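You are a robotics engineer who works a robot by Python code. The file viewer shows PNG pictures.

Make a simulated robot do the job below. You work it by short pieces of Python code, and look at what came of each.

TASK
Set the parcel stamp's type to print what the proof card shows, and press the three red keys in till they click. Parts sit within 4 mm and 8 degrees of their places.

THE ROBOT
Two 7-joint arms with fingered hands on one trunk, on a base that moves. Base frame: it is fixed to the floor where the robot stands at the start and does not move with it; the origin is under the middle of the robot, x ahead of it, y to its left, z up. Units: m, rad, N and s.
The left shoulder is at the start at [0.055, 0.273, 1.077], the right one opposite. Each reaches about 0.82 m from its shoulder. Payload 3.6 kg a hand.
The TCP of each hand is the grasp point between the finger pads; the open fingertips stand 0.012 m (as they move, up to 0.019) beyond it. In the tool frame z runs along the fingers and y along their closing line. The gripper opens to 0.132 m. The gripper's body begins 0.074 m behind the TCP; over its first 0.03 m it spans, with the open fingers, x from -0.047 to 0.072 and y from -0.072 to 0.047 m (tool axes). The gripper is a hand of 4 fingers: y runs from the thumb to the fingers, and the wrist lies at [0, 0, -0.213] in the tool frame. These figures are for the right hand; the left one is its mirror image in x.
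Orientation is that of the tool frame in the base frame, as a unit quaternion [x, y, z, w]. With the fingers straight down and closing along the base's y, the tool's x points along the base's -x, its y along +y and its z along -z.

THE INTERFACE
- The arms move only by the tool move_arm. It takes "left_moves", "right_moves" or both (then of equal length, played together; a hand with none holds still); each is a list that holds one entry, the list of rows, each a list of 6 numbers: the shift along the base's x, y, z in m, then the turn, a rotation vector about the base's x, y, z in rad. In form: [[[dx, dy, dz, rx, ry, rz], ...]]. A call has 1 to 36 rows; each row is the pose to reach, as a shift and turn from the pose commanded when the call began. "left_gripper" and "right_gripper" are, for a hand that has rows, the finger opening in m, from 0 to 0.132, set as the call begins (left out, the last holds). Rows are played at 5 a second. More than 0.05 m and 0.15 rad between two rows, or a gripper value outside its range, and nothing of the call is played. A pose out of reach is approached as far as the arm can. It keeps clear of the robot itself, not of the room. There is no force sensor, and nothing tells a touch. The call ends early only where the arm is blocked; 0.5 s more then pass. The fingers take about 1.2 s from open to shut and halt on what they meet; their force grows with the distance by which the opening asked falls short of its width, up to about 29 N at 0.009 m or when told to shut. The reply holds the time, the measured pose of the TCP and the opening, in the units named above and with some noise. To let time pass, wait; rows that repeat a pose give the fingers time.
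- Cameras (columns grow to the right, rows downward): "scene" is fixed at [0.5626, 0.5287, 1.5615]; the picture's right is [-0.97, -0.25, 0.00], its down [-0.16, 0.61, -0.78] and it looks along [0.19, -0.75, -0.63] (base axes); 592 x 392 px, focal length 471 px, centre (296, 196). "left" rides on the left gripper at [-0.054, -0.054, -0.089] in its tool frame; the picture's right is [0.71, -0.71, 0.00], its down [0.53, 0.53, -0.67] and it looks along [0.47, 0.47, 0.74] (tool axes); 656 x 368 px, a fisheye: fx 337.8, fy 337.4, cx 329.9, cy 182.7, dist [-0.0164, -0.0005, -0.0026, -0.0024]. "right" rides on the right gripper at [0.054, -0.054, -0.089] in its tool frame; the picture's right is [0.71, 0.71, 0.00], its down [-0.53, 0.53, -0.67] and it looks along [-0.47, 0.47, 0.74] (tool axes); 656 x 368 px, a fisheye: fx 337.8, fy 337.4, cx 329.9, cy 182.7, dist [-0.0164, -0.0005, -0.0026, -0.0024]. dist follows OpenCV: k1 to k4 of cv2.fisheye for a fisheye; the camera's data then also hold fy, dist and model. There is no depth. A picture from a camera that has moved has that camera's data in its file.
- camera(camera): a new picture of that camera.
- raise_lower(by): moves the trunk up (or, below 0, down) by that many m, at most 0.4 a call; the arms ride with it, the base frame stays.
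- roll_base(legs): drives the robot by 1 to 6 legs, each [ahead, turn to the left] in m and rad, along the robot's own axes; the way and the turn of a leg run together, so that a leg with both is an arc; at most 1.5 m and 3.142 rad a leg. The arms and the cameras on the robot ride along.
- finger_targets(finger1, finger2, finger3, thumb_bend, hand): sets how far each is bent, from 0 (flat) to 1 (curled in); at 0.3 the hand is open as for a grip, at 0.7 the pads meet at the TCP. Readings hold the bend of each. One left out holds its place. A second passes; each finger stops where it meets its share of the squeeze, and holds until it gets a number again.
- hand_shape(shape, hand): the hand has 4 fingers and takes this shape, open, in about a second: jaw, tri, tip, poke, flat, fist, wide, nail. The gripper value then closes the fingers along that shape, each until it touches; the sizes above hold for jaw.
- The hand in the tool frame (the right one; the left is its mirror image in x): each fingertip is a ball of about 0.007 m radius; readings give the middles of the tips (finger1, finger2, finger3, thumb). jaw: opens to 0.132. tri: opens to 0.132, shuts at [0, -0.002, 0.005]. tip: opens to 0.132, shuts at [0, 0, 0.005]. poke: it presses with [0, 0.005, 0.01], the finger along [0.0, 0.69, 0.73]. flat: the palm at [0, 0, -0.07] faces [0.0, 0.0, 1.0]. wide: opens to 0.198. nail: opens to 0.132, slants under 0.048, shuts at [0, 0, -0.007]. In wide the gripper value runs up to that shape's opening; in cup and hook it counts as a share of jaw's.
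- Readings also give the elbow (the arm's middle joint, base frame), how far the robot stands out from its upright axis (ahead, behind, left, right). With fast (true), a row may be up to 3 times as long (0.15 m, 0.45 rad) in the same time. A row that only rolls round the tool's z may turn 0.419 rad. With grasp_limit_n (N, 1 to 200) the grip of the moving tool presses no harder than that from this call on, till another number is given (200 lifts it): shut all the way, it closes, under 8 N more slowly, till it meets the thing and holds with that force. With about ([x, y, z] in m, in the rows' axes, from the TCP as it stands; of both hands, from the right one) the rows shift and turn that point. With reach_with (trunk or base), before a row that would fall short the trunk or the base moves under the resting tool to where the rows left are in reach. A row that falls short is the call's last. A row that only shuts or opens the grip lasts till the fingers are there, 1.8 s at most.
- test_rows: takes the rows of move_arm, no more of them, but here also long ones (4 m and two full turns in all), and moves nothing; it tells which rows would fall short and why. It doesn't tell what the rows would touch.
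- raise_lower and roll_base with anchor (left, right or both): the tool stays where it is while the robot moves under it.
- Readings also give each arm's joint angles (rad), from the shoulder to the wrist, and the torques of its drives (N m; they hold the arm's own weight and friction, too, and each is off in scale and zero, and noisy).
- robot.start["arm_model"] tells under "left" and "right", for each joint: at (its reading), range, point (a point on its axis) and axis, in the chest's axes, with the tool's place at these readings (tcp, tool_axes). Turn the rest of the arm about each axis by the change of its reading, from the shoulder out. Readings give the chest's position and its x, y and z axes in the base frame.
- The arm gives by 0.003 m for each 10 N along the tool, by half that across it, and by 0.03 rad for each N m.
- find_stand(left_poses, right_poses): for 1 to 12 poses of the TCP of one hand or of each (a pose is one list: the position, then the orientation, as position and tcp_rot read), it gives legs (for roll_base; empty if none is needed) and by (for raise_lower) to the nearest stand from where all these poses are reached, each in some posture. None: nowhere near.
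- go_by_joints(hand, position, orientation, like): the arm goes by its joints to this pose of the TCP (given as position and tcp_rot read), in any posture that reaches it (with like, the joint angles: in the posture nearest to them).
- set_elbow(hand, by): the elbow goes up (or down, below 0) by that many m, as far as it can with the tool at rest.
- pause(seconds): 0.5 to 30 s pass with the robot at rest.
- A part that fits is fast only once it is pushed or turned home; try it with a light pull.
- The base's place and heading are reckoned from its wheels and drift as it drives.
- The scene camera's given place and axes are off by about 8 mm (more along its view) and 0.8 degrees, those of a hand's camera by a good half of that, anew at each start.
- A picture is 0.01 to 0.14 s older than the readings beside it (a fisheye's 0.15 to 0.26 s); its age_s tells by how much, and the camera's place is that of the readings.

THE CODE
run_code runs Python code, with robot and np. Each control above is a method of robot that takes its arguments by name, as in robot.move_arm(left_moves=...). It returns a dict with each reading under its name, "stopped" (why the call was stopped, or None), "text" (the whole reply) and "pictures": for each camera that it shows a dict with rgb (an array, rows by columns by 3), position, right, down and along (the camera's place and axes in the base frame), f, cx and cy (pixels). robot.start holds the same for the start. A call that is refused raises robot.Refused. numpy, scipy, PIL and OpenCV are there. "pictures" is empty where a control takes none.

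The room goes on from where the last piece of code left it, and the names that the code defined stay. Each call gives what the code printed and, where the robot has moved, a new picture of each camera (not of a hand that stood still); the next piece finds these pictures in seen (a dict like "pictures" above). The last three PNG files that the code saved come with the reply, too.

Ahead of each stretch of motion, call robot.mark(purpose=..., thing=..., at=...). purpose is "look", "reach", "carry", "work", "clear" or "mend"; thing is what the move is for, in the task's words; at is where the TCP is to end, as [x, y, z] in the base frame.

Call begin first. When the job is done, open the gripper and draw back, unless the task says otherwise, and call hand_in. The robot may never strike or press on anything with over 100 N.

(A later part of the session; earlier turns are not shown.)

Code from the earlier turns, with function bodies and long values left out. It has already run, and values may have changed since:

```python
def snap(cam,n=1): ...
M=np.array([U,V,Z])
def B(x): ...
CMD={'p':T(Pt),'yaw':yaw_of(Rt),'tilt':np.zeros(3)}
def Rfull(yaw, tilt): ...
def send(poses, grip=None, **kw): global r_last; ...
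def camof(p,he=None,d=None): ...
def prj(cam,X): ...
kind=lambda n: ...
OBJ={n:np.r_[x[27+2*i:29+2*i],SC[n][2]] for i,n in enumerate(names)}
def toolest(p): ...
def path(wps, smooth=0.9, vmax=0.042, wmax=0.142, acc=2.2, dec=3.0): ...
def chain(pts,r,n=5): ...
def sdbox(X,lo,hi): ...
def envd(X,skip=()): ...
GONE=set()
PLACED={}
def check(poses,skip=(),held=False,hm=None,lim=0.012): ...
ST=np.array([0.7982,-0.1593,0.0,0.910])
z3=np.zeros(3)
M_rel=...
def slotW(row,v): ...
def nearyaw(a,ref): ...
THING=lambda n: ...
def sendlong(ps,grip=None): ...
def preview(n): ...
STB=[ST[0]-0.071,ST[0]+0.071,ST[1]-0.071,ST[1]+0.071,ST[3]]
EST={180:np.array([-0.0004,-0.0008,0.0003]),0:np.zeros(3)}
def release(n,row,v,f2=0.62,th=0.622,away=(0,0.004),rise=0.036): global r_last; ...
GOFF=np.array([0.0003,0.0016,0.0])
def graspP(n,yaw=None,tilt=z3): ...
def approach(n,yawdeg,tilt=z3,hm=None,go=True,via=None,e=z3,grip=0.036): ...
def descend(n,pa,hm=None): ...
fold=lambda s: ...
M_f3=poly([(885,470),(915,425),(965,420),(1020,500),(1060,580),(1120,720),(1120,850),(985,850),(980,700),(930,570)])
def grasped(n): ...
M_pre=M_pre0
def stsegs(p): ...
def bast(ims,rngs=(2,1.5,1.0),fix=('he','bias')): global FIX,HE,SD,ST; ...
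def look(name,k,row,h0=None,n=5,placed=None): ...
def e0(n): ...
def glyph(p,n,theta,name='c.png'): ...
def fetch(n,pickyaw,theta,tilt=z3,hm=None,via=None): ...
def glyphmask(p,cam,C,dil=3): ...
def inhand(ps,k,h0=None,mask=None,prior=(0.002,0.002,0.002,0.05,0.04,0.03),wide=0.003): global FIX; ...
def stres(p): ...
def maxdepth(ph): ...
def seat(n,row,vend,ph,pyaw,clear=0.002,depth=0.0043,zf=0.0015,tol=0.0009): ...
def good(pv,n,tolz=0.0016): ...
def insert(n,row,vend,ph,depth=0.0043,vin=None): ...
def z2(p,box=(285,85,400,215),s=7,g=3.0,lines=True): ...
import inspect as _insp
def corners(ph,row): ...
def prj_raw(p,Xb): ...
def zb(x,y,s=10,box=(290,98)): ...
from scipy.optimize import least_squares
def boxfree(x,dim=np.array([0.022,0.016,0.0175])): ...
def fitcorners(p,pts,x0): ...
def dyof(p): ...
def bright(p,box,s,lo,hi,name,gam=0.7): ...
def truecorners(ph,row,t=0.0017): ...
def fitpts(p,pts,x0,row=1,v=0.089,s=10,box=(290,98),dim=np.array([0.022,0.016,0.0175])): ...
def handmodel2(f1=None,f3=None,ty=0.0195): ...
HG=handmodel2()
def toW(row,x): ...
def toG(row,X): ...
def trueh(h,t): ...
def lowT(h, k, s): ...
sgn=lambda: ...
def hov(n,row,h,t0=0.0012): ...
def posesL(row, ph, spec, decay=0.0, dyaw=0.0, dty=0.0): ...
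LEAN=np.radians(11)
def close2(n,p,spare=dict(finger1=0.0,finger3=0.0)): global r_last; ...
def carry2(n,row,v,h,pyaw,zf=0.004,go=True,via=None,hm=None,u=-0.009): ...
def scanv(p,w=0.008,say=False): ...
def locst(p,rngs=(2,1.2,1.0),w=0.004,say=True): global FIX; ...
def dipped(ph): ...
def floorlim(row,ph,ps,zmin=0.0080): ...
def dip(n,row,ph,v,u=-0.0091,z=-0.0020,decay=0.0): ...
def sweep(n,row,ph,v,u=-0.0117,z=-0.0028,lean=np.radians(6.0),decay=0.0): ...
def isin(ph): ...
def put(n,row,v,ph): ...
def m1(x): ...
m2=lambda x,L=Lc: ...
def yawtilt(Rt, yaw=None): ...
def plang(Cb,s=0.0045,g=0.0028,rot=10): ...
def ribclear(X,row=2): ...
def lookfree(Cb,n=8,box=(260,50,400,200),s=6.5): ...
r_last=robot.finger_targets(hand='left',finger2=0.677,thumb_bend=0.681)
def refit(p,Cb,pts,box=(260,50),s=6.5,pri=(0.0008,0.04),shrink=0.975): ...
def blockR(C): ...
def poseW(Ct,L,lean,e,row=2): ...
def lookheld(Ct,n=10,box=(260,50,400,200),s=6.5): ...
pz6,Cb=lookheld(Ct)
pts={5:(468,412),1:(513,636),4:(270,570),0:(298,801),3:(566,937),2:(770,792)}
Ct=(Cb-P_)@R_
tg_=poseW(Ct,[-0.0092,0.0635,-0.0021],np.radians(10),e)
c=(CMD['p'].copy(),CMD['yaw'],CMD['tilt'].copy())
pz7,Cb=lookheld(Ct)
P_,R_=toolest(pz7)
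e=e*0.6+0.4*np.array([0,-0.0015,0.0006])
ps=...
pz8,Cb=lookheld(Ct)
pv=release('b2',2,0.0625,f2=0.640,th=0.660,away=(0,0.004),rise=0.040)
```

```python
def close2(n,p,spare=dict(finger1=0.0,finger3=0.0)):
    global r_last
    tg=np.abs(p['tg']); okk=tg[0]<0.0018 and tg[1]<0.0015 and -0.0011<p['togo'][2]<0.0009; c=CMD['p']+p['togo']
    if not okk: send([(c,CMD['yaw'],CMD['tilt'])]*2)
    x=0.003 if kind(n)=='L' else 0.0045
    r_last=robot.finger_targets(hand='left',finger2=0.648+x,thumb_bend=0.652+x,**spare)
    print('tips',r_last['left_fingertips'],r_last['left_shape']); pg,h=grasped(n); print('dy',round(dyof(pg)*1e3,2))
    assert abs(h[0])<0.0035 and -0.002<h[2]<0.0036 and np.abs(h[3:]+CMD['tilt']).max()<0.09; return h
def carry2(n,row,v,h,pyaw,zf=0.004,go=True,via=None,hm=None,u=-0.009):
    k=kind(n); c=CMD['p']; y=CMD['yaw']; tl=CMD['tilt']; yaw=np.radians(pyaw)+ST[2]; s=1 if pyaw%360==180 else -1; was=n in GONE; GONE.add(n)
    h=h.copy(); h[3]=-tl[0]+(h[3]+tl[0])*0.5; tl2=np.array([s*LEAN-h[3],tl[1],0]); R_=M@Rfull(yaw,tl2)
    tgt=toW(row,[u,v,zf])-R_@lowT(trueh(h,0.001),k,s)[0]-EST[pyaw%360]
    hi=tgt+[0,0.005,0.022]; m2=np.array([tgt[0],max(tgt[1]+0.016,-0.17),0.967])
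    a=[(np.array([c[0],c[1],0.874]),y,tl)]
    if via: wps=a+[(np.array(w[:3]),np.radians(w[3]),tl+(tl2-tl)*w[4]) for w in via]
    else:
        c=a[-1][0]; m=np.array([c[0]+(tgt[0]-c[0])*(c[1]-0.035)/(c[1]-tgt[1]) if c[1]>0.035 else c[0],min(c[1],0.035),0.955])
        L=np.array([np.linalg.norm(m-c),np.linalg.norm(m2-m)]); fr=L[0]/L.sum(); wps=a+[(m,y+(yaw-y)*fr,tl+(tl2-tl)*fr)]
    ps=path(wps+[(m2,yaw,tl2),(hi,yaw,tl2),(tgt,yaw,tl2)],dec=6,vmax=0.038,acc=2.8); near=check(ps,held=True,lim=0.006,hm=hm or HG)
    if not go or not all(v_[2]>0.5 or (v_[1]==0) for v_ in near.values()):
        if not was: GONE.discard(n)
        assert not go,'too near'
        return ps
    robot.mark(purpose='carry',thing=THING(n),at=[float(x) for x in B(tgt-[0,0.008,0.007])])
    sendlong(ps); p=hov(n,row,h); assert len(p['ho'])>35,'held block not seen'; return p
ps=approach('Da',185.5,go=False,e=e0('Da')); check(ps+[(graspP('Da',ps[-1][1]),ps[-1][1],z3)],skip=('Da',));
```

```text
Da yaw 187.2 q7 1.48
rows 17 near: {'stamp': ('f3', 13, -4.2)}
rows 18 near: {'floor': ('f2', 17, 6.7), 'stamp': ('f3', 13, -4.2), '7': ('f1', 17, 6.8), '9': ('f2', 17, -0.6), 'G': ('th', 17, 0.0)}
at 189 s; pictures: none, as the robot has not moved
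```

```python
print(STB,OBJ['Da'],OBJ['9'],OBJ['G'],OBJ['R']); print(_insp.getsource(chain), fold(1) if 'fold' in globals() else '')
def handmodel3(y2=0.0195,yt=0.0195,f1=None,f3=None):
    sp=lambda s:[(s*0.04,0,-0.082),(s*0.075,0,-0.046),(s*0.098,0,-0.012)]
    fg=lambda s,y:[(0,s*0.04,-0.082),(0,s*(0.037+y*0.45),-0.033),(0,s*(y*0.75+0.0115),-0.008),(0,s*y,0.0035)]
    H={'f1':chain(f1 or sp(-1),0.008),'f3':chain(f3 or sp(1),0.008),'f2':chain(fg(1,y2),0.008),'th':chain(fg(-1,yt),0.008),
       'palm':[(np.array([0,0,-0.105]),0.052)],'cam':[(np.array([-0.056,-0.054,-0.095]),0.024),(np.array([-0.05,-0.05,-0.12]),0.015)],'wrist':[(np.array([0,0,-0.213]),0.068)]}
    return [k for k in H for _ in H[k]],np.array([c for k in H for c,_ in H[k]]),np.array([r for k in H for _,r in H[k]])
def clearat(P,yaw,tl,hm,skip=(),lim=0.006):
    nm,C,Rr=hm; X=C@(M@Rfull(yaw,tl)).T+P; out={}
    for k,d in envd(X,skip).items():
        d=d-Rr; j=np.argmin(d)
        if d[j]<lim and k!='floor': out[k]=(nm[j],round(float(d[j])*1e3,1))
    return out
f3m=[(0.04,0,-0.082),(0.072,0,-0.044),(0.090,0,-0.0045)]
for dyaw in (0,-6):
  for lx in (0,-4,-7):
    for ox in (0,0.003):
        yaw=nearyaw(OBJ['Da'][2],np.pi)+np.radians(dyaw); tl=np.radians([lx,0,0]); R_=M@Rfull(yaw,tl); g=graspP('Da',yaw,tl)-R_[:,0]*ox
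        print(dyaw,lx,ox,clearat(g,yaw,tl,handmodel3(0.0235,0.0215,f3=f3m),('Da',)),'closed',clearat(g,yaw,tl,handmodel3(0.0205,0.0175,f3=f3m),('Da',)))
```

```text
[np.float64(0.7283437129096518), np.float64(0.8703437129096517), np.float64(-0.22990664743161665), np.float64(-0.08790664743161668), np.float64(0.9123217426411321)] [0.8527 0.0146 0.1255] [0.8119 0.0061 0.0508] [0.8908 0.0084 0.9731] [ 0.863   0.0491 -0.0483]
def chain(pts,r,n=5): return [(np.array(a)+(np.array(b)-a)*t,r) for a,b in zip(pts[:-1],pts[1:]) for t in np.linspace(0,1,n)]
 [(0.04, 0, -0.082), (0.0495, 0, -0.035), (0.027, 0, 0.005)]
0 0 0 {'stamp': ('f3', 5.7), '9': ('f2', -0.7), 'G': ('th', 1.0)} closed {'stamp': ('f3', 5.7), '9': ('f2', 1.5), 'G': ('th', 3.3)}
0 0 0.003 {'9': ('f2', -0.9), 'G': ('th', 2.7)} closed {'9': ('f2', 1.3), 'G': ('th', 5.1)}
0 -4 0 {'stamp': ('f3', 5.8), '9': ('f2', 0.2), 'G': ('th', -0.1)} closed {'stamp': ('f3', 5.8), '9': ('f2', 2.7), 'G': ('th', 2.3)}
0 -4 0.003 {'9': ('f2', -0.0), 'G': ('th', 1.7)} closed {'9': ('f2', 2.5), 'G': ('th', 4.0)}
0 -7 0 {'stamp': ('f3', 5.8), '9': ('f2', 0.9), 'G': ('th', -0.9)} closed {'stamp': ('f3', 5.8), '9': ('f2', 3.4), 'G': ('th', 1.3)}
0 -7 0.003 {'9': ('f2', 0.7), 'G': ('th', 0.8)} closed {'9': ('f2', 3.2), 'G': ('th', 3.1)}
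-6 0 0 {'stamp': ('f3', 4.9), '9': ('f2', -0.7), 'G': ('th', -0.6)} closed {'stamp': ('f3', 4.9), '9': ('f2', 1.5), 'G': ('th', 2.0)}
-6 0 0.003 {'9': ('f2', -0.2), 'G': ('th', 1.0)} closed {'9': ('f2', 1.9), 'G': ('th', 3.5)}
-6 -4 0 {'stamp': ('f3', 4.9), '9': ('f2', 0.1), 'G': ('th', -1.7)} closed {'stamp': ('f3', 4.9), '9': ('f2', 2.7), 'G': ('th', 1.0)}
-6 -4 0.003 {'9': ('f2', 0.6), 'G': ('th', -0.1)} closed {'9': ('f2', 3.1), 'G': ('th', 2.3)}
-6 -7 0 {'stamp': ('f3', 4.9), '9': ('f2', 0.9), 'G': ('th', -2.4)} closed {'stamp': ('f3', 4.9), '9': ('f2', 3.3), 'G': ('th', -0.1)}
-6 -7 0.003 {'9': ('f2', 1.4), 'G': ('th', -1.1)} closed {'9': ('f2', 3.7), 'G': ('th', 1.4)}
at 189 s; pictures: none, as the robot has not moved
```

```python
GOFF0=GOFF.copy(); M_pre_keep=M_pre.copy(); GOFF=GOFF0+[0.002,0,0]; M_pre=M_pre_keep|M_rel|M_f3
tl=np.radians([-4,0,0]); HMd=handmodel3(0.0235,0.0215,f3=f3m)
robot.mark(purpose='reach',thing='letter D',at=[float(x) for x in B(graspP('Da',np.radians(187),tl))])
r_last=robot.finger_targets(hand='left',finger2=0.625,thumb_bend=0.626,finger3=0.12); print(r_last['left_fingertips'])
pa=approach('Da',185.5,tilt=tl,hm=HMd,e=e0('Da')+[0,0.0015,0],grip=None); glyph(pa,'Da',5.5); print(r_last['left_fingertips'])
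```

```text
[[-0.0983, -0.0003, -0.0106], [-0.0007, 0.0196, 0.0049], [0.0902, -0.0006, -0.0048], [0.0003, -0.0206, 0.005]]
Da yaw 187.2 q7 1.48
rows 18 near: {'stamp': ('f3', 14, 5.8)}
t 194.1 n 18 at [0.8526 0.0217 0.8771] err mm [-2.2  6.3 15.2] deg [-6.88 -1.79 -1.27] gap 0.0867 
loc rms 0.22 336 moved {}
vis-cmd [-0.95 10.94 15.57] [-6.75 -1.6  -1.12] | cam-cmd [-1.6  6.6 16.4] | tcp-cmd [-2.2  6.3 15.2]
Da [0.8526 0.0144] 6.9 pts 70 bend [0.0, 0.62, 0.0, 0.62]
[[-0.0983, -0.0003, -0.0106], [-0.0007, 0.0196, 0.0049], [0.0983, -0.0005, -0.0116], [0.0003, -0.0206, 0.005]]
at 194 s; pictures: scene, right, left, a.png, c.png
```

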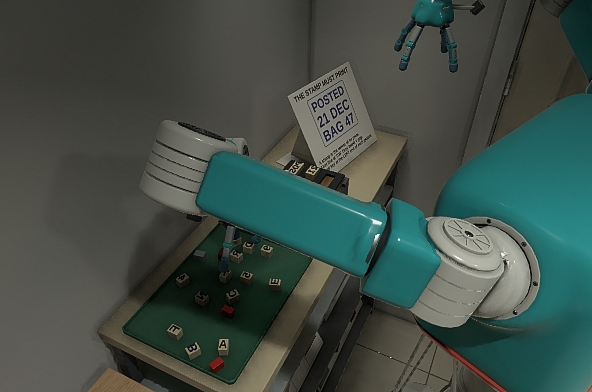

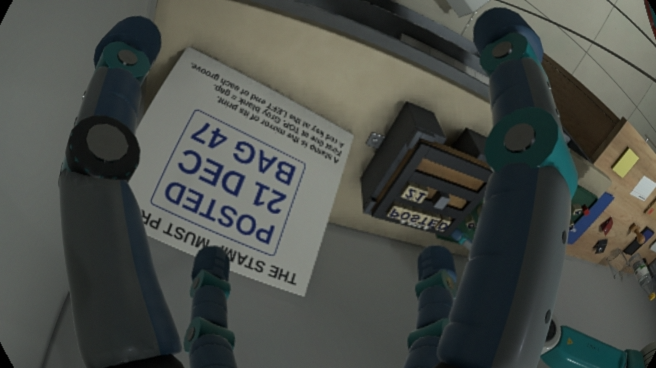

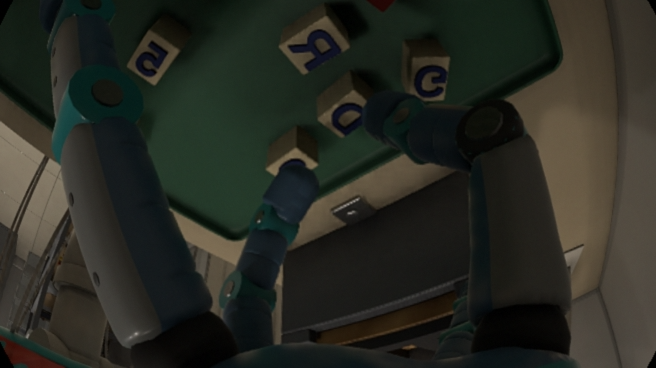

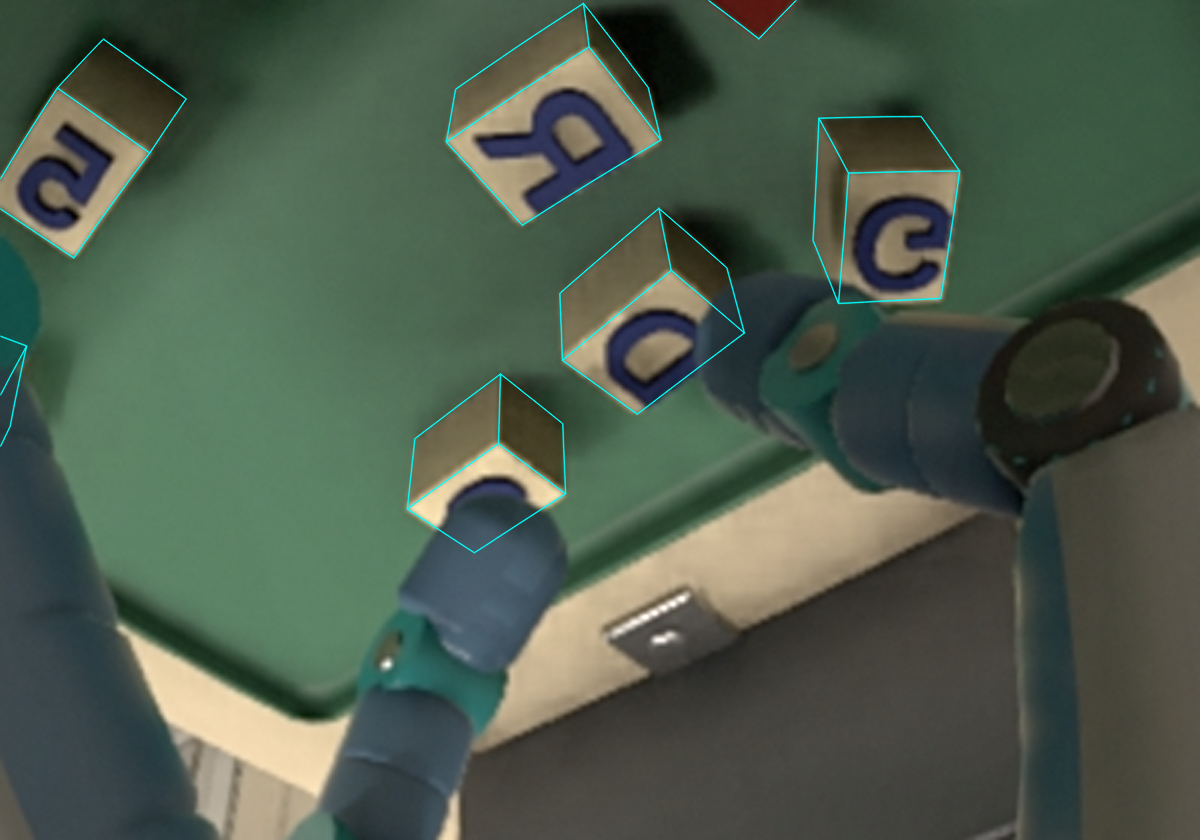

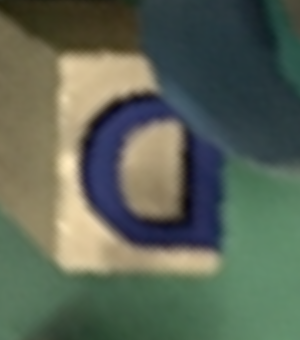

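```python
print(np.round(r_last['left_joint torques'],1)); P_,R_=toolest(pa); print('f3 tip',np.array(r_last['left_fingertips'])[2]@R_.T+P_)
c=CMD['p'].copy(); y=CMD['yaw']; tl=CMD['tilt']
robot.mark(purpose='mend',thing='letter D',at=[float(x) for x in B(c+[0,0.016,0.030])])
send([(c+[0,0.003,0.018],y,tl),(c+[0,0.012,0.029],y,tl),(c+[0,0.016,0.030],y,tl)]); print(r_last['left_fingertips'],np.round(r_last['left_joint torques'],1))
pa2=preview('Da'); bright(pa2,(250,150,600,368),3,0,110,'b.png');
```

```text
[ 7.4 -6.   4.6 -2.3 -0.4 -2.9  1.1]
f3 tip [ 0.8651 -0.0692  0.9008]
t 195.2 n 3 at [0.8563 0.0317 0.8898] err mm [ 1.5  0.3 -2.1] deg [-0.4   0.07  0.13] gap 0.0867 
[[-0.0983, -0.0003, -0.0106], [-0.0007, 0.0196, 0.0049], [0.0828, -0.0002, -0.0005], [0.0003, -0.0206, 0.005]] [16.1  4.   4.7 -1.8  0.1 -0.1 -0.2]
loc rms 0.2 352 moved {}
vis-cmd [ 1.32  0.63 -2.04] [-0.32  0.07  0.  ] | cam-cmd [ 1.2 -0.3 -1.2] | tcp-cmd [ 1.5  0.3 -2.1]
Da [0.8528 0.0146] 6.6 pts 57 bend [0.0, 0.62, 0.19, 0.62]
at 195 s; pictures: scene, right, left, a.png, b.png
```

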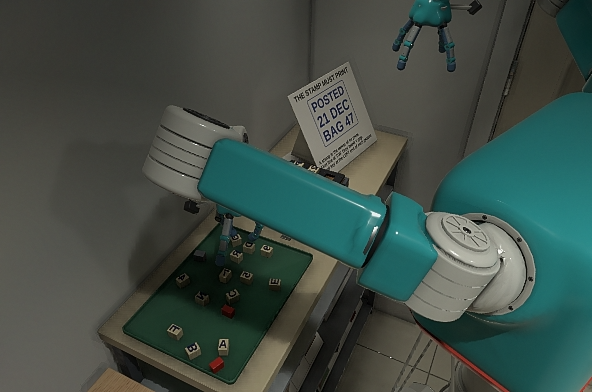

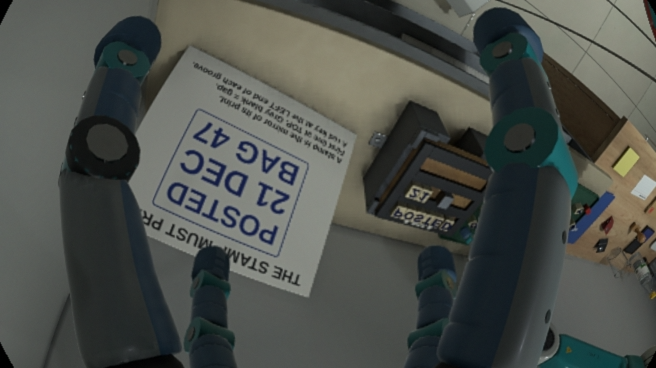

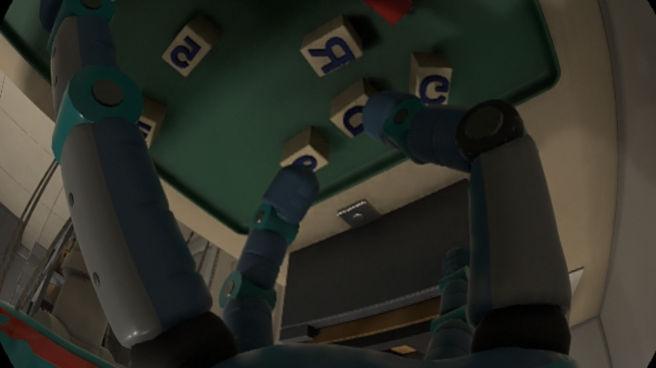

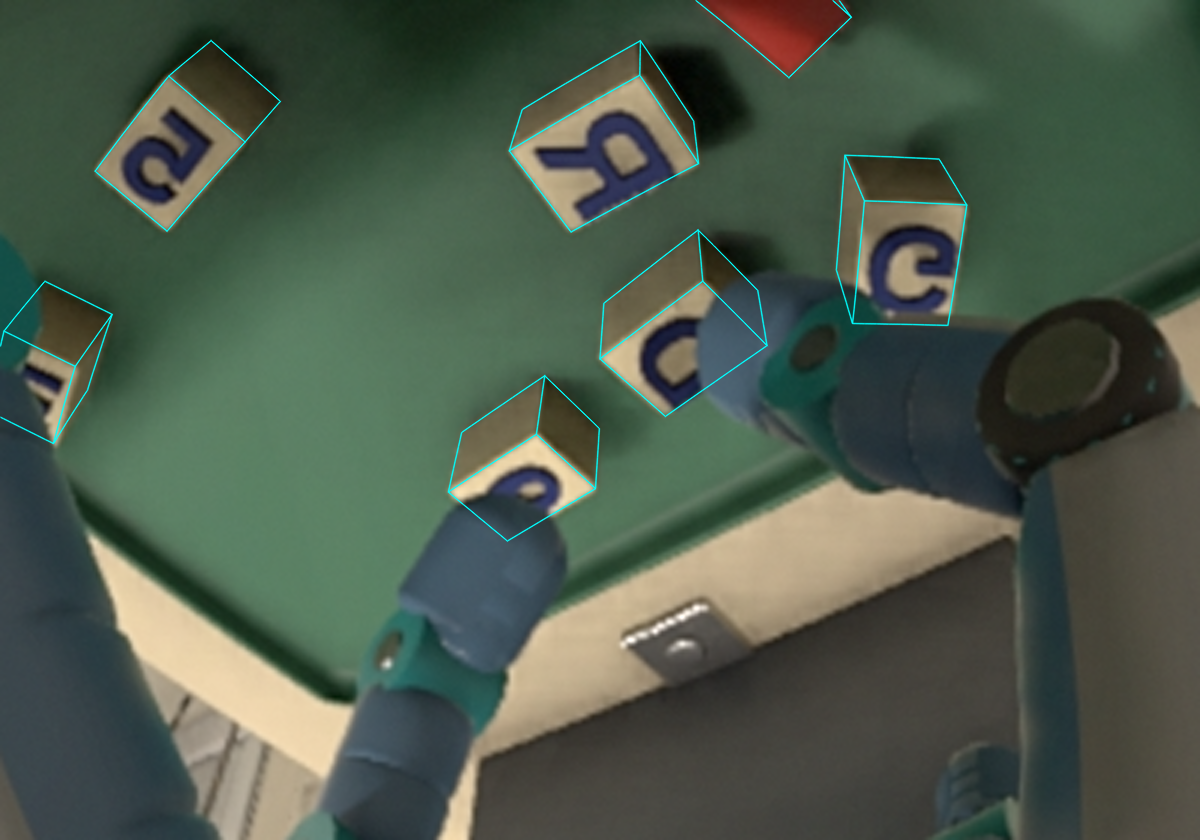

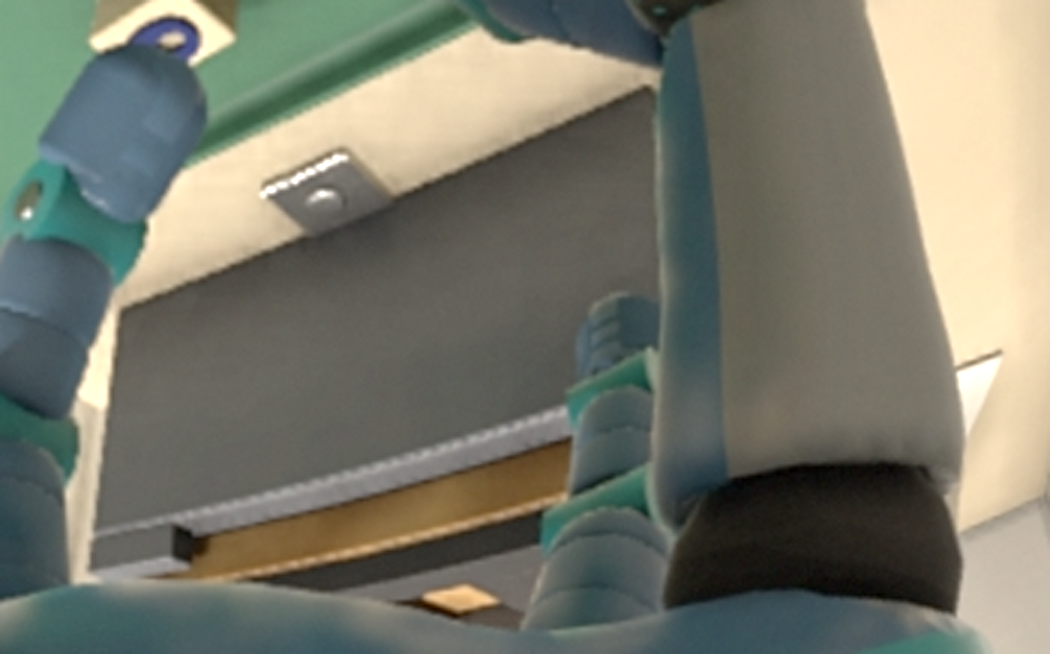

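```python
def ray(p,uv):
    cam=camof(p); f=least_squares(lambda x:(prj(cam,(cam[0]+cam[1]@np.r_[x,1]*0.1)[None])[0]-uv),[0,0]); return cam[0],cam[1]@np.r_[f.x,1]
def hit(p,uv,ax,val):
    o,d=ray(p,uv); return o+d*(val-o[ax])/d[ax]
zz=lambda x,y:zb(x,y,s=3,box=(250,150))
a_=hit(pa2,zz(118,310),2,0.820); b_=hit(pa2,zz(652,85),2,0.820); print(a_,b_); vw=(a_[1]+b_[1])/2
for q in [(92,540),(178,522),(565,405),(90,572),(172,560)]: print(q,hit(pa2,zz(*q),1,vw))
print(hit(pa2,zz(262,192),2,0.823),hit(pa2,zz(345,150),2,0.823))
ps_=snap('scene',8); bright(ps_,(230,130,380,260),7,0,130,'c.png');
```

```text
[ 0.723 -0.076  0.82 ] [ 0.8797 -0.0769  0.82  ]
(92, 540) [ 0.7234 -0.0765  0.8895]
(178, 522) [ 0.7514 -0.0765  0.8893]
(565, 405) [ 0.8463 -0.0765  0.887 ]
(90, 572) [ 0.724  -0.0765  0.8982]
(172, 560) [ 0.7505 -0.0765  0.8988]
[ 0.7901 -0.0535  0.823 ] [ 0.814  -0.0522  0.823 ]
at 195 s; pictures: c.png
```

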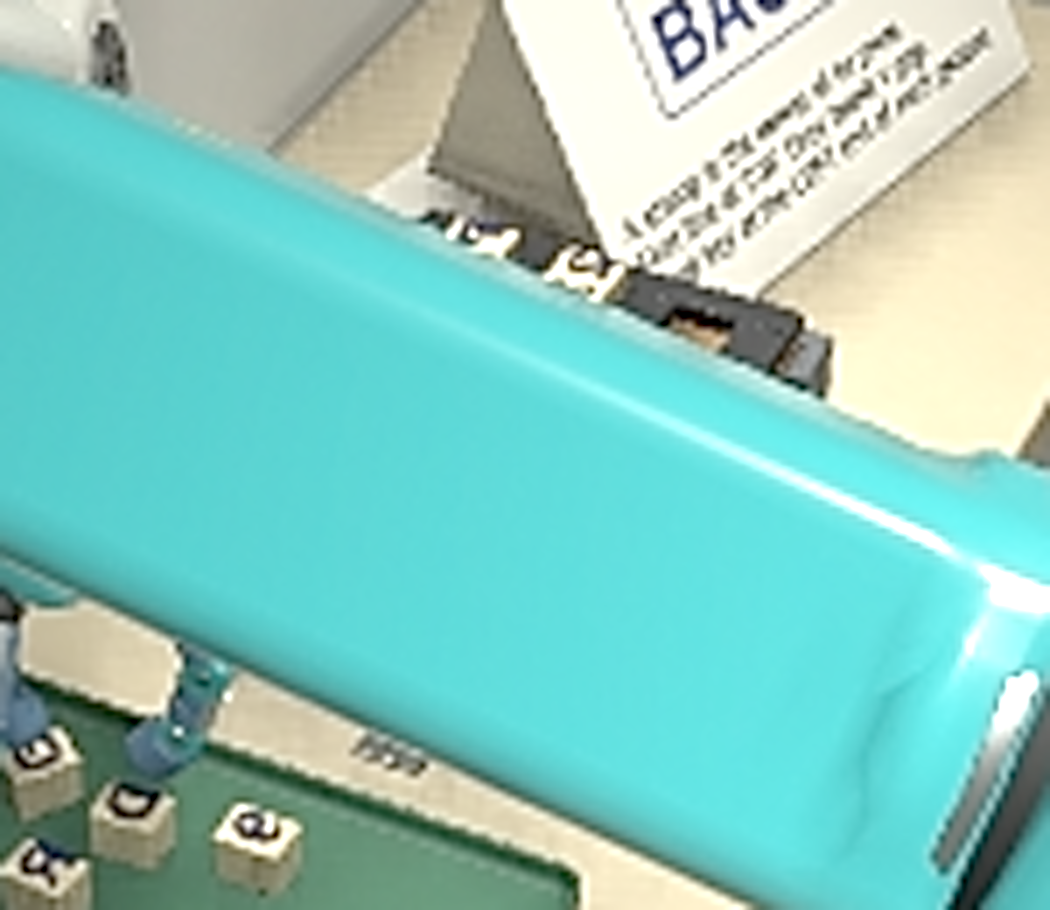

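```python
_envd0=envd
def envd(X,skip=()):
    D=_envd0(X,skip); D['cradle']=sdbox(X,np.array([0.719,-0.242,0.8]),np.array([0.881,-0.0755,0.900])); return D
f3m=[(0.04,0,-0.082),(0.066,0,-0.040),(0.069,0,0.005)]; HMd=handmodel3(0.0235,0.0215,f3=f3m)
tl=CMD['tilt']; yaw=nearyaw(OBJ['Da'][2],np.pi); g=graspP('Da',yaw,tl); e=np.array([0.0005,0.0015,-0.0005])
robot.mark(purpose='reach',thing='letter D',at=[float(x) for x in B(g)])
r_last=robot.finger_targets(hand='left',finger3=0.33); print(r_last['left_fingertips'])
a=g+[0,0,0.017]-e; ps=path([(a+[0,0.002,0.010],yaw,tl),(a,yaw,tl)],dec=4,smooth=0.4); near=check(ps,hm=HMd); assert all(v[2]>4 for k,v in near.items() if v[1]>0)
send(ps); pa=preview('Da'); print(r_last['left_fingertips'])
```

```text
[[-0.0983, -0.0003, -0.0106], [-0.0007, 0.0196, 0.0049], [0.0686, 0.0, 0.0047], [0.0003, -0.0206, 0.005]]
rows 4 near: {'Da': ('th', 3, 10.8), '9': ('f2', 3, 11.4), 'G': ('th', 3, 10.0)}
t 197.1 n 4 at [0.8552 0.0155 0.8571] err mm [ 1.2 -0.1 -1.8] deg [-0.02  0.22  0.17] gap 0.0867 
loc rms 0.22 288 moved {}
vis-cmd [ 1.41  2.55 -1.97] [-0.01  0.2   0.05] | cam-cmd [ 0.9  0.  -2. ] | tcp-cmd [ 1.2 -0.1 -1.8]
Da [0.8527 0.0146] 6.8 pts 78 bend [0.0, 0.62, 0.33, 0.62]
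[[-0.0983, -0.0003, -0.0106], [-0.0007, 0.0196, 0.0049], [0.0677, -0.0002, 0.0048], [0.0003, -0.0206, 0.005]]
at 197 s; pictures: scene, left, a.png
```

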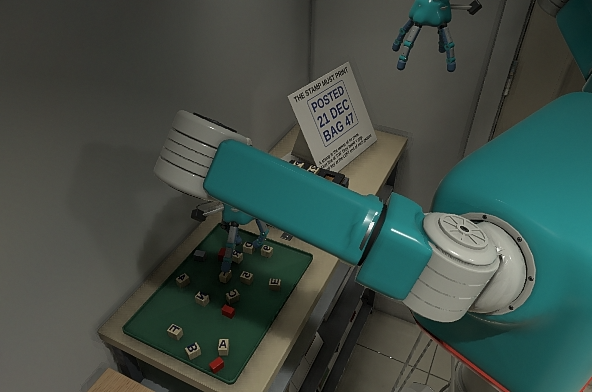

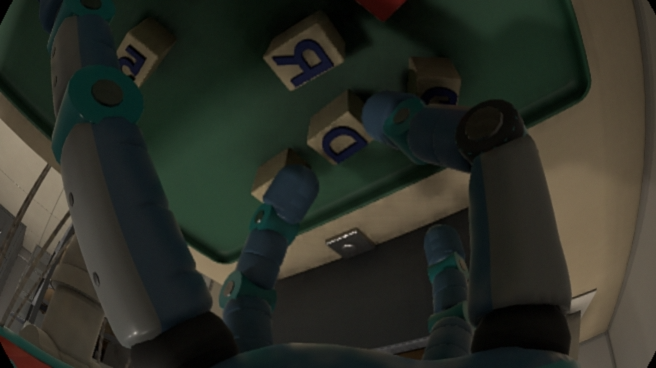

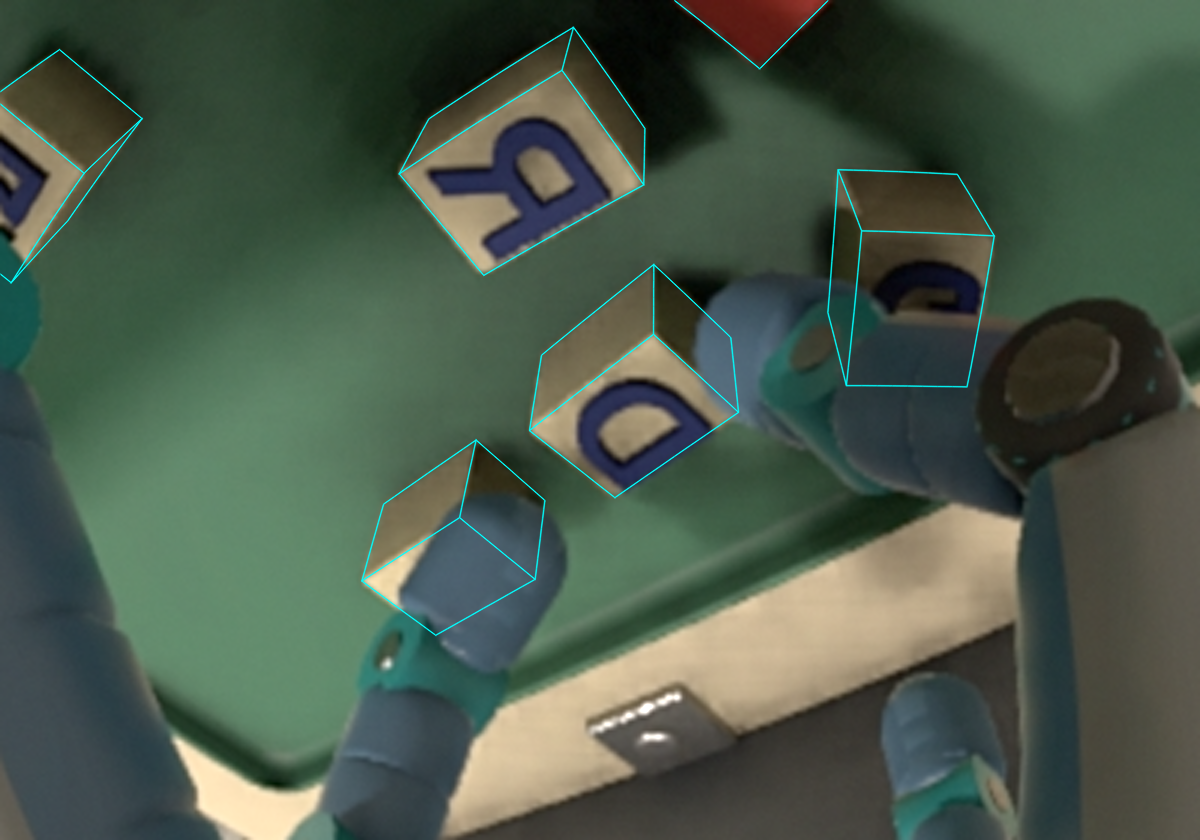

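```python
pd=descend('Da',pa,HMd); print(r_last['left_fingertips'],np.round(r_last['left_joint torques'],1))
```

```text
rows 4 near: {'9': ('f2', 3, -0.7), 'G': ('th', 3, -0.2)}
t 198.3 n 4 at [0.8549 0.0151 0.8411] err mm [ 0.9  0.5 -0.8] deg [-0.03  0.22 -0.16] gap 0.0867 
loc rms 0.23 231 moved {}
vis-cmd [ 1.41  2.14 -1.82] [ 0.11  0.12 -0.12] | cam-cmd [1.3 0.1 0.1] | tcp-cmd [ 0.9  0.5 -0.8]
Da [0.8527 0.0146] 6.9 pts 78 bend [0.0, 0.62, 0.33, 0.62]
to go tool [-0.41  1.16 -1.22] yaw 0.24
[[-0.0983, -0.0003, -0.0106], [-0.0007, 0.0196, 0.0049], [0.0677, -0.0002, 0.0048], [0.0003, -0.0206, 0.005]] [16.   5.3  4.5 -1.4 -0.  -0.2 -0.1]
at 198 s; pictures: scene, left, a.png
```

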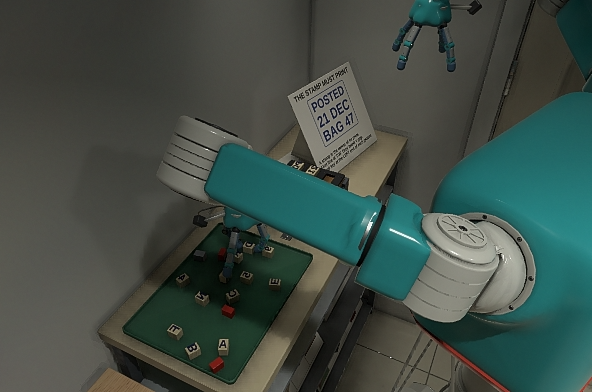

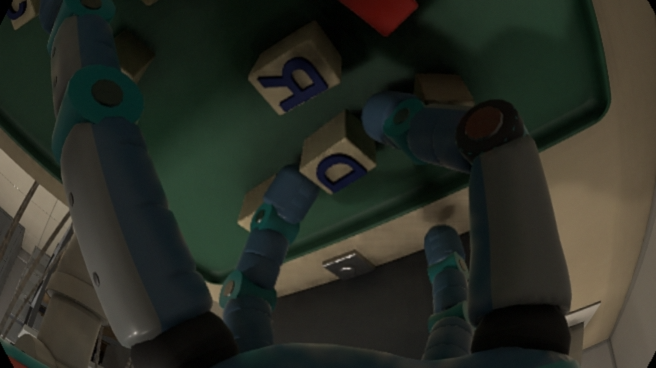

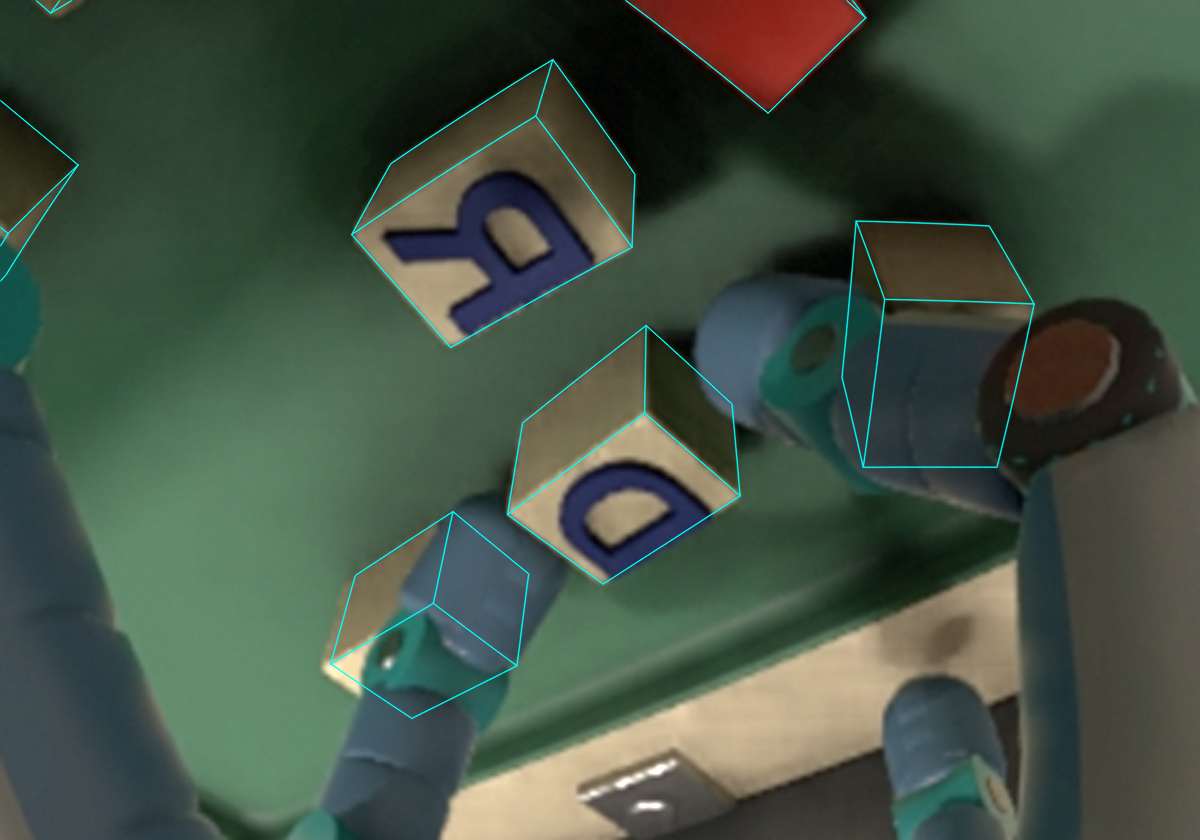

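```python
h=close2('Da',pd,spare={}); GOFF=GOFF0.copy(); M_pre=M_pre_keep.copy()
ph=carry2('Da',2,0.086,h,180,zf=0.008,hm=handmodel3(0.0205,0.0175,f3=f3m))
```

```text
t 199.1 n 2 at [0.8536 0.0151 0.8424] err mm [ 0.7  0.1 -0.8] deg [-0.03  0.22  0.  ] gap 0.0867 
tips [[-0.0983, -0.0003, -0.0106], [-0.0001, 0.0152, 0.005], [0.0677, -0.0002, 0.0048], [-0.0003, -0.0168, 0.0056]] fingers
in hand mm [2.19 1.53 3.06] deg [ 3.99  0.87 -0.76] sd [0.25 0.31 0.47 0.7  0.29 0.33] rms 0.3 65
dy 2.17
rows 12 near: {'9': ('f2', 0, 2.3), 'G': ('th', 0, 4.9), '@1': ('f3', 11, 5.7)}
t 202.9 n 12 at [ 0.7972 -0.1259  0.9393] err mm [-1.5 -0.3 -1. ] deg [-0.07  0.24  0.22] gap 0.0861 
in hand mm [2.56 0.8  2.77] deg [ 0.31  0.42 -0.33] sd [0.27 0.35 0.49 0.75 0.33 0.34] rms 0.21 56
loc rms 0.2 280 sd [0.05 0.05 0.05] vis-cmd [ 0.49 -0.42  2.4 ] [ 0.    0.57 -0.07] | cam-cmd [-0.1  0.9  0.9] | tcp-cmd [-1.5 -0.3 -1. ]
foot u,v,z mm [ 1.3  85.61 10.45] yaw 0.26 lean u,v [-6.73  0.43]
dy 1.64 near edge [-9.06 86.41 10.61] far edge [12.79 86.51 13.2 ] tips u,z [-14.8  24.5  17.1  26.8] tq [15.9  5.5  4.4 -2.1 -0.2]
  b2 u,v,z [ 0.09 61.66 -8.04] yaw 0.3 sd [0.44 0.84 1.07] rms 0.09 18
at 203 s; pictures: scene, left, b.png, a.png
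```

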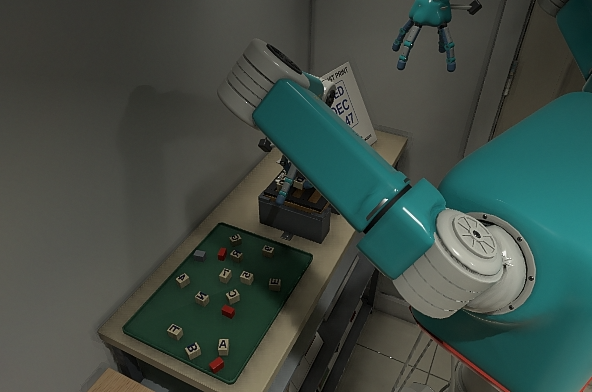

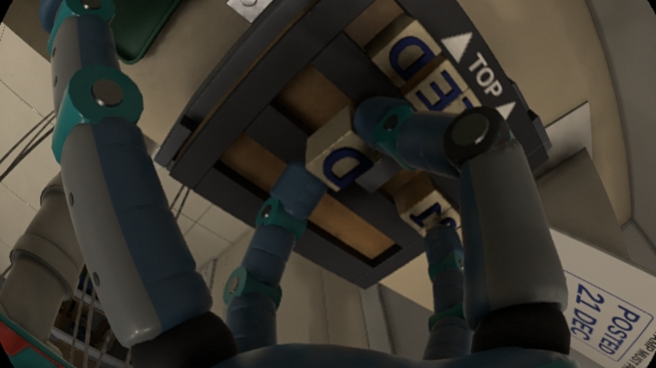

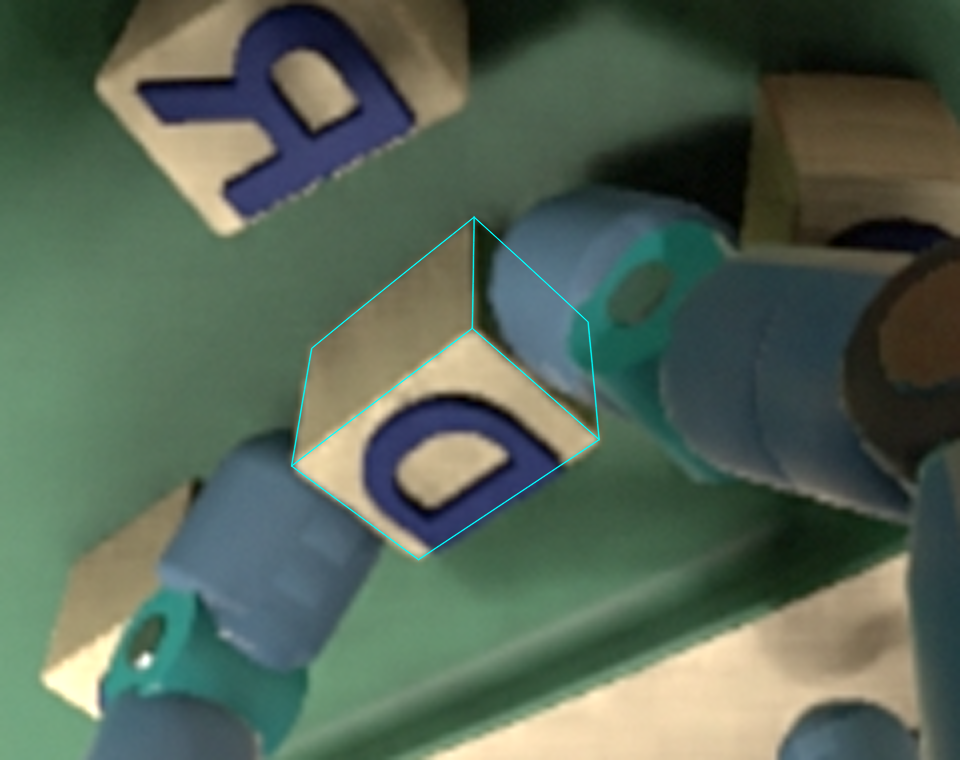

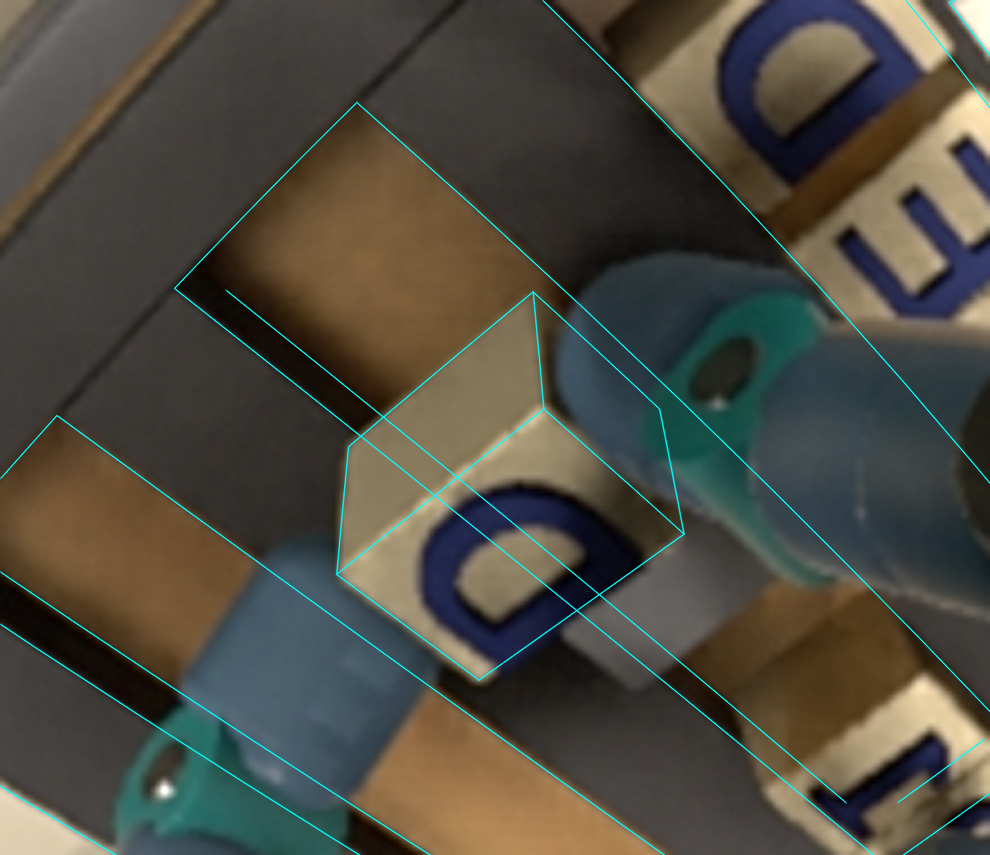

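```python
r_last=robot.finger_targets(hand='left',finger3=0.0); print(r_last['left_fingertips'])
dl=LEAN+np.arcsin(ph['ax'][0])
sp=[(-0.009,v*1e-3,z*1e-3,dl*a) for v,z,a in [(85.5,8,0.3),(83.5,3.5,0.7),(80.5,1.0,1),(76,0,1),(70,-0.6,1),(64,-1.2,1),(60.2,-1.6,1),(58.8,-1.8,1)]]
ps=floorlim(2,ph,posesL(2,ph,sp,0.7,-ph['yw']*0.8)); check(ps,hm=HG,skip=('@b2',),lim=0.004)
send(ps); PLACED['b2']=slotW(2,0.0425); ph=hov('Da',2,ph['h'])
```

```text
[[-0.0983, -0.0003, -0.0106], [-0.0003, 0.0158, 0.0053], [0.0952, 0.0, -0.0104], [-0.0003, -0.0168, 0.0056]]
rows 8 near: {'stamp': ('f2', 7, -0.1)}
t 205.9 n 8 at [ 0.7987 -0.1538  0.9309] err mm [ 1.1 -0.7  1.7] deg [-0.26  0.06  0.06] gap 0.0861 
in hand mm [2.08 0.86 2.97] deg [2.95 0.92 0.12] sd [0.3  0.37 0.55 0.82 0.33 0.38] rms 0.22 61
loc rms 0.19 265 sd [0.03 0.08 0.05] vis-cmd [0.03 0.33 1.16] [-0.1   0.28 -0.33] | cam-cmd [0.6 0.1 1.6] | tcp-cmd [ 1.1 -0.7  1.7]
foot u,v,z mm [ 2.07 59.15 -1.68] yaw -0.61 lean u,v [-13.77   1.15]
dy 1.23 near edge [-8.26 59.9  -3.23] far edge [13.09 59.67  2.06] tips u,z [-16.3   9.9  15.8  15.9] tq [15.9  6.1  4.5 -2.5 -0.1]
  b2 u,v,z [-0.07 43.41 -8.3 ] yaw 0.0 sd [0.42 0.88 1.14] rms 0.11 22
at 206 s; pictures: scene, left, a.png
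```

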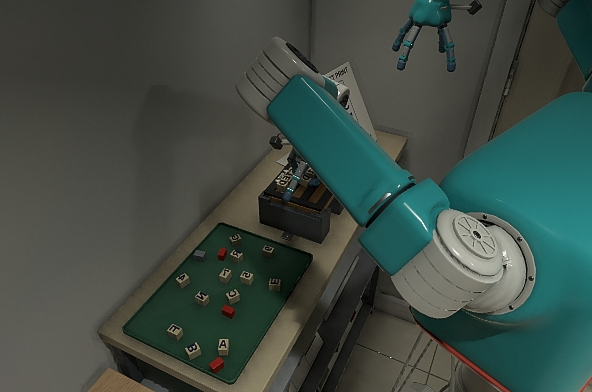

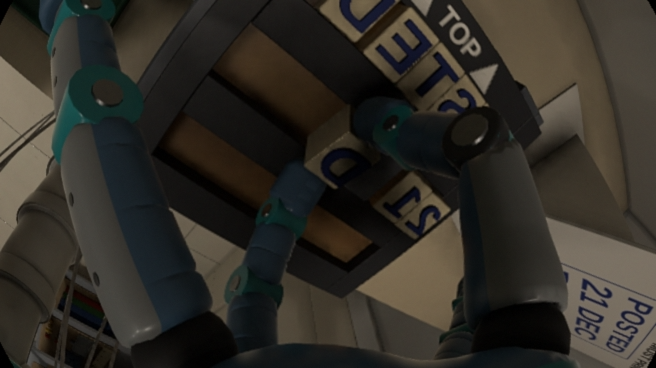

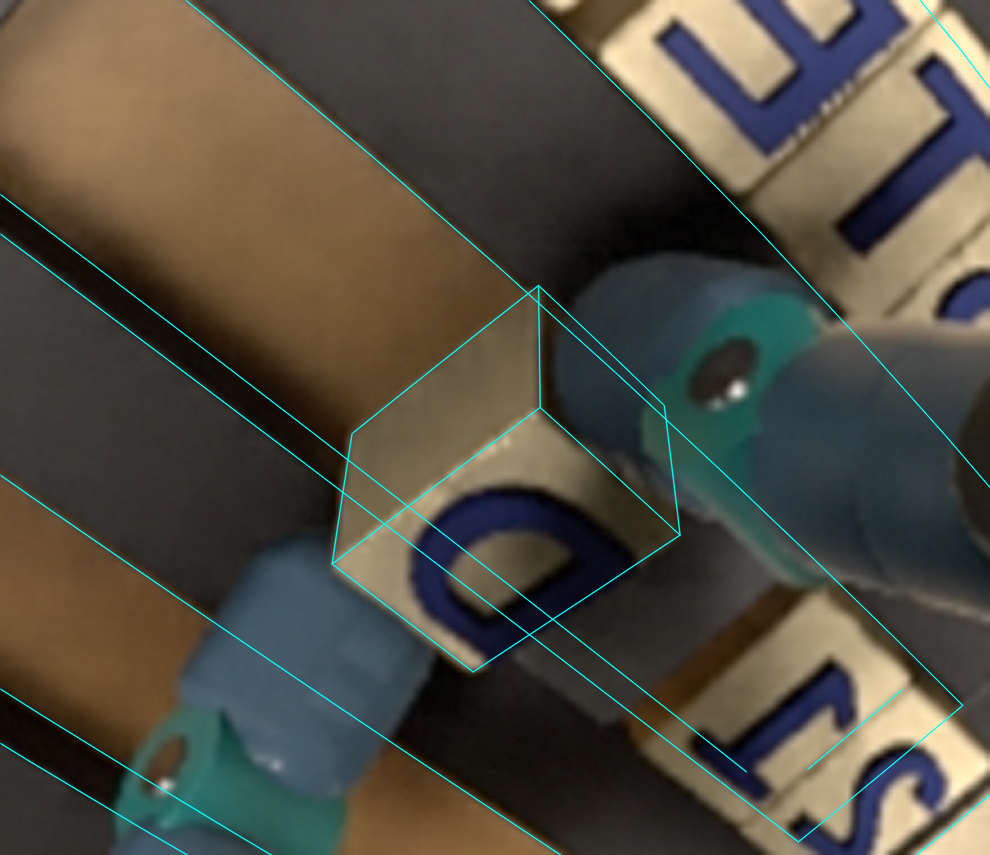

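```python
PLACED['b2']=slotW(2,0.0408)
ph=sweep('Da',2,ph,0.0570,u=-0.0114,z=-0.0030)
if isin(ph): pv=release('Da',2,0.057,f2=0.616,th=0.628,away=(0,0.004)); print('v',good(pv,'Da'))
```

```text
t 207.1 n 4 at [ 0.7974 -0.1549  0.9285] err mm [ 0.2  1.1 -0. ] deg [-0.08  0.14  0.14] gap 0.0862 
in hand mm [2.42 1.05 3.74] deg [ 4.32  1.1  -0.6 ] sd [0.34 0.42 0.64 0.84 0.31 0.38] rms 0.27 59
loc rms 0.17 278 sd [0.03 0.08 0.04] vis-cmd [0.12 0.11 0.7 ] [-0.08 -0.44 -0.18] | cam-cmd [-0.1  0.8  1.2] | tcp-cmd [ 0.2  1.1 -0. ]
foot u,v,z mm [-0.12 55.69 -3.86] yaw 0.58 lean u,v [-9.1   1.17]
dy 1.9 near edge [-10.3   56.55  -3.92] far edge [11.42 56.77 -0.43] tips u,z [-16.4   9.9  15.1  12.8] tq [16.4  5.6  4.9 -2.5  0. ]
  b2 u,v,z [ 0.05 40.43 -7.84] yaw 0.2 sd [0.47 0.82 0.98] rms 0.06 14
face -10.93 CHECK
at 207 s; pictures: scene, left, a.png
```

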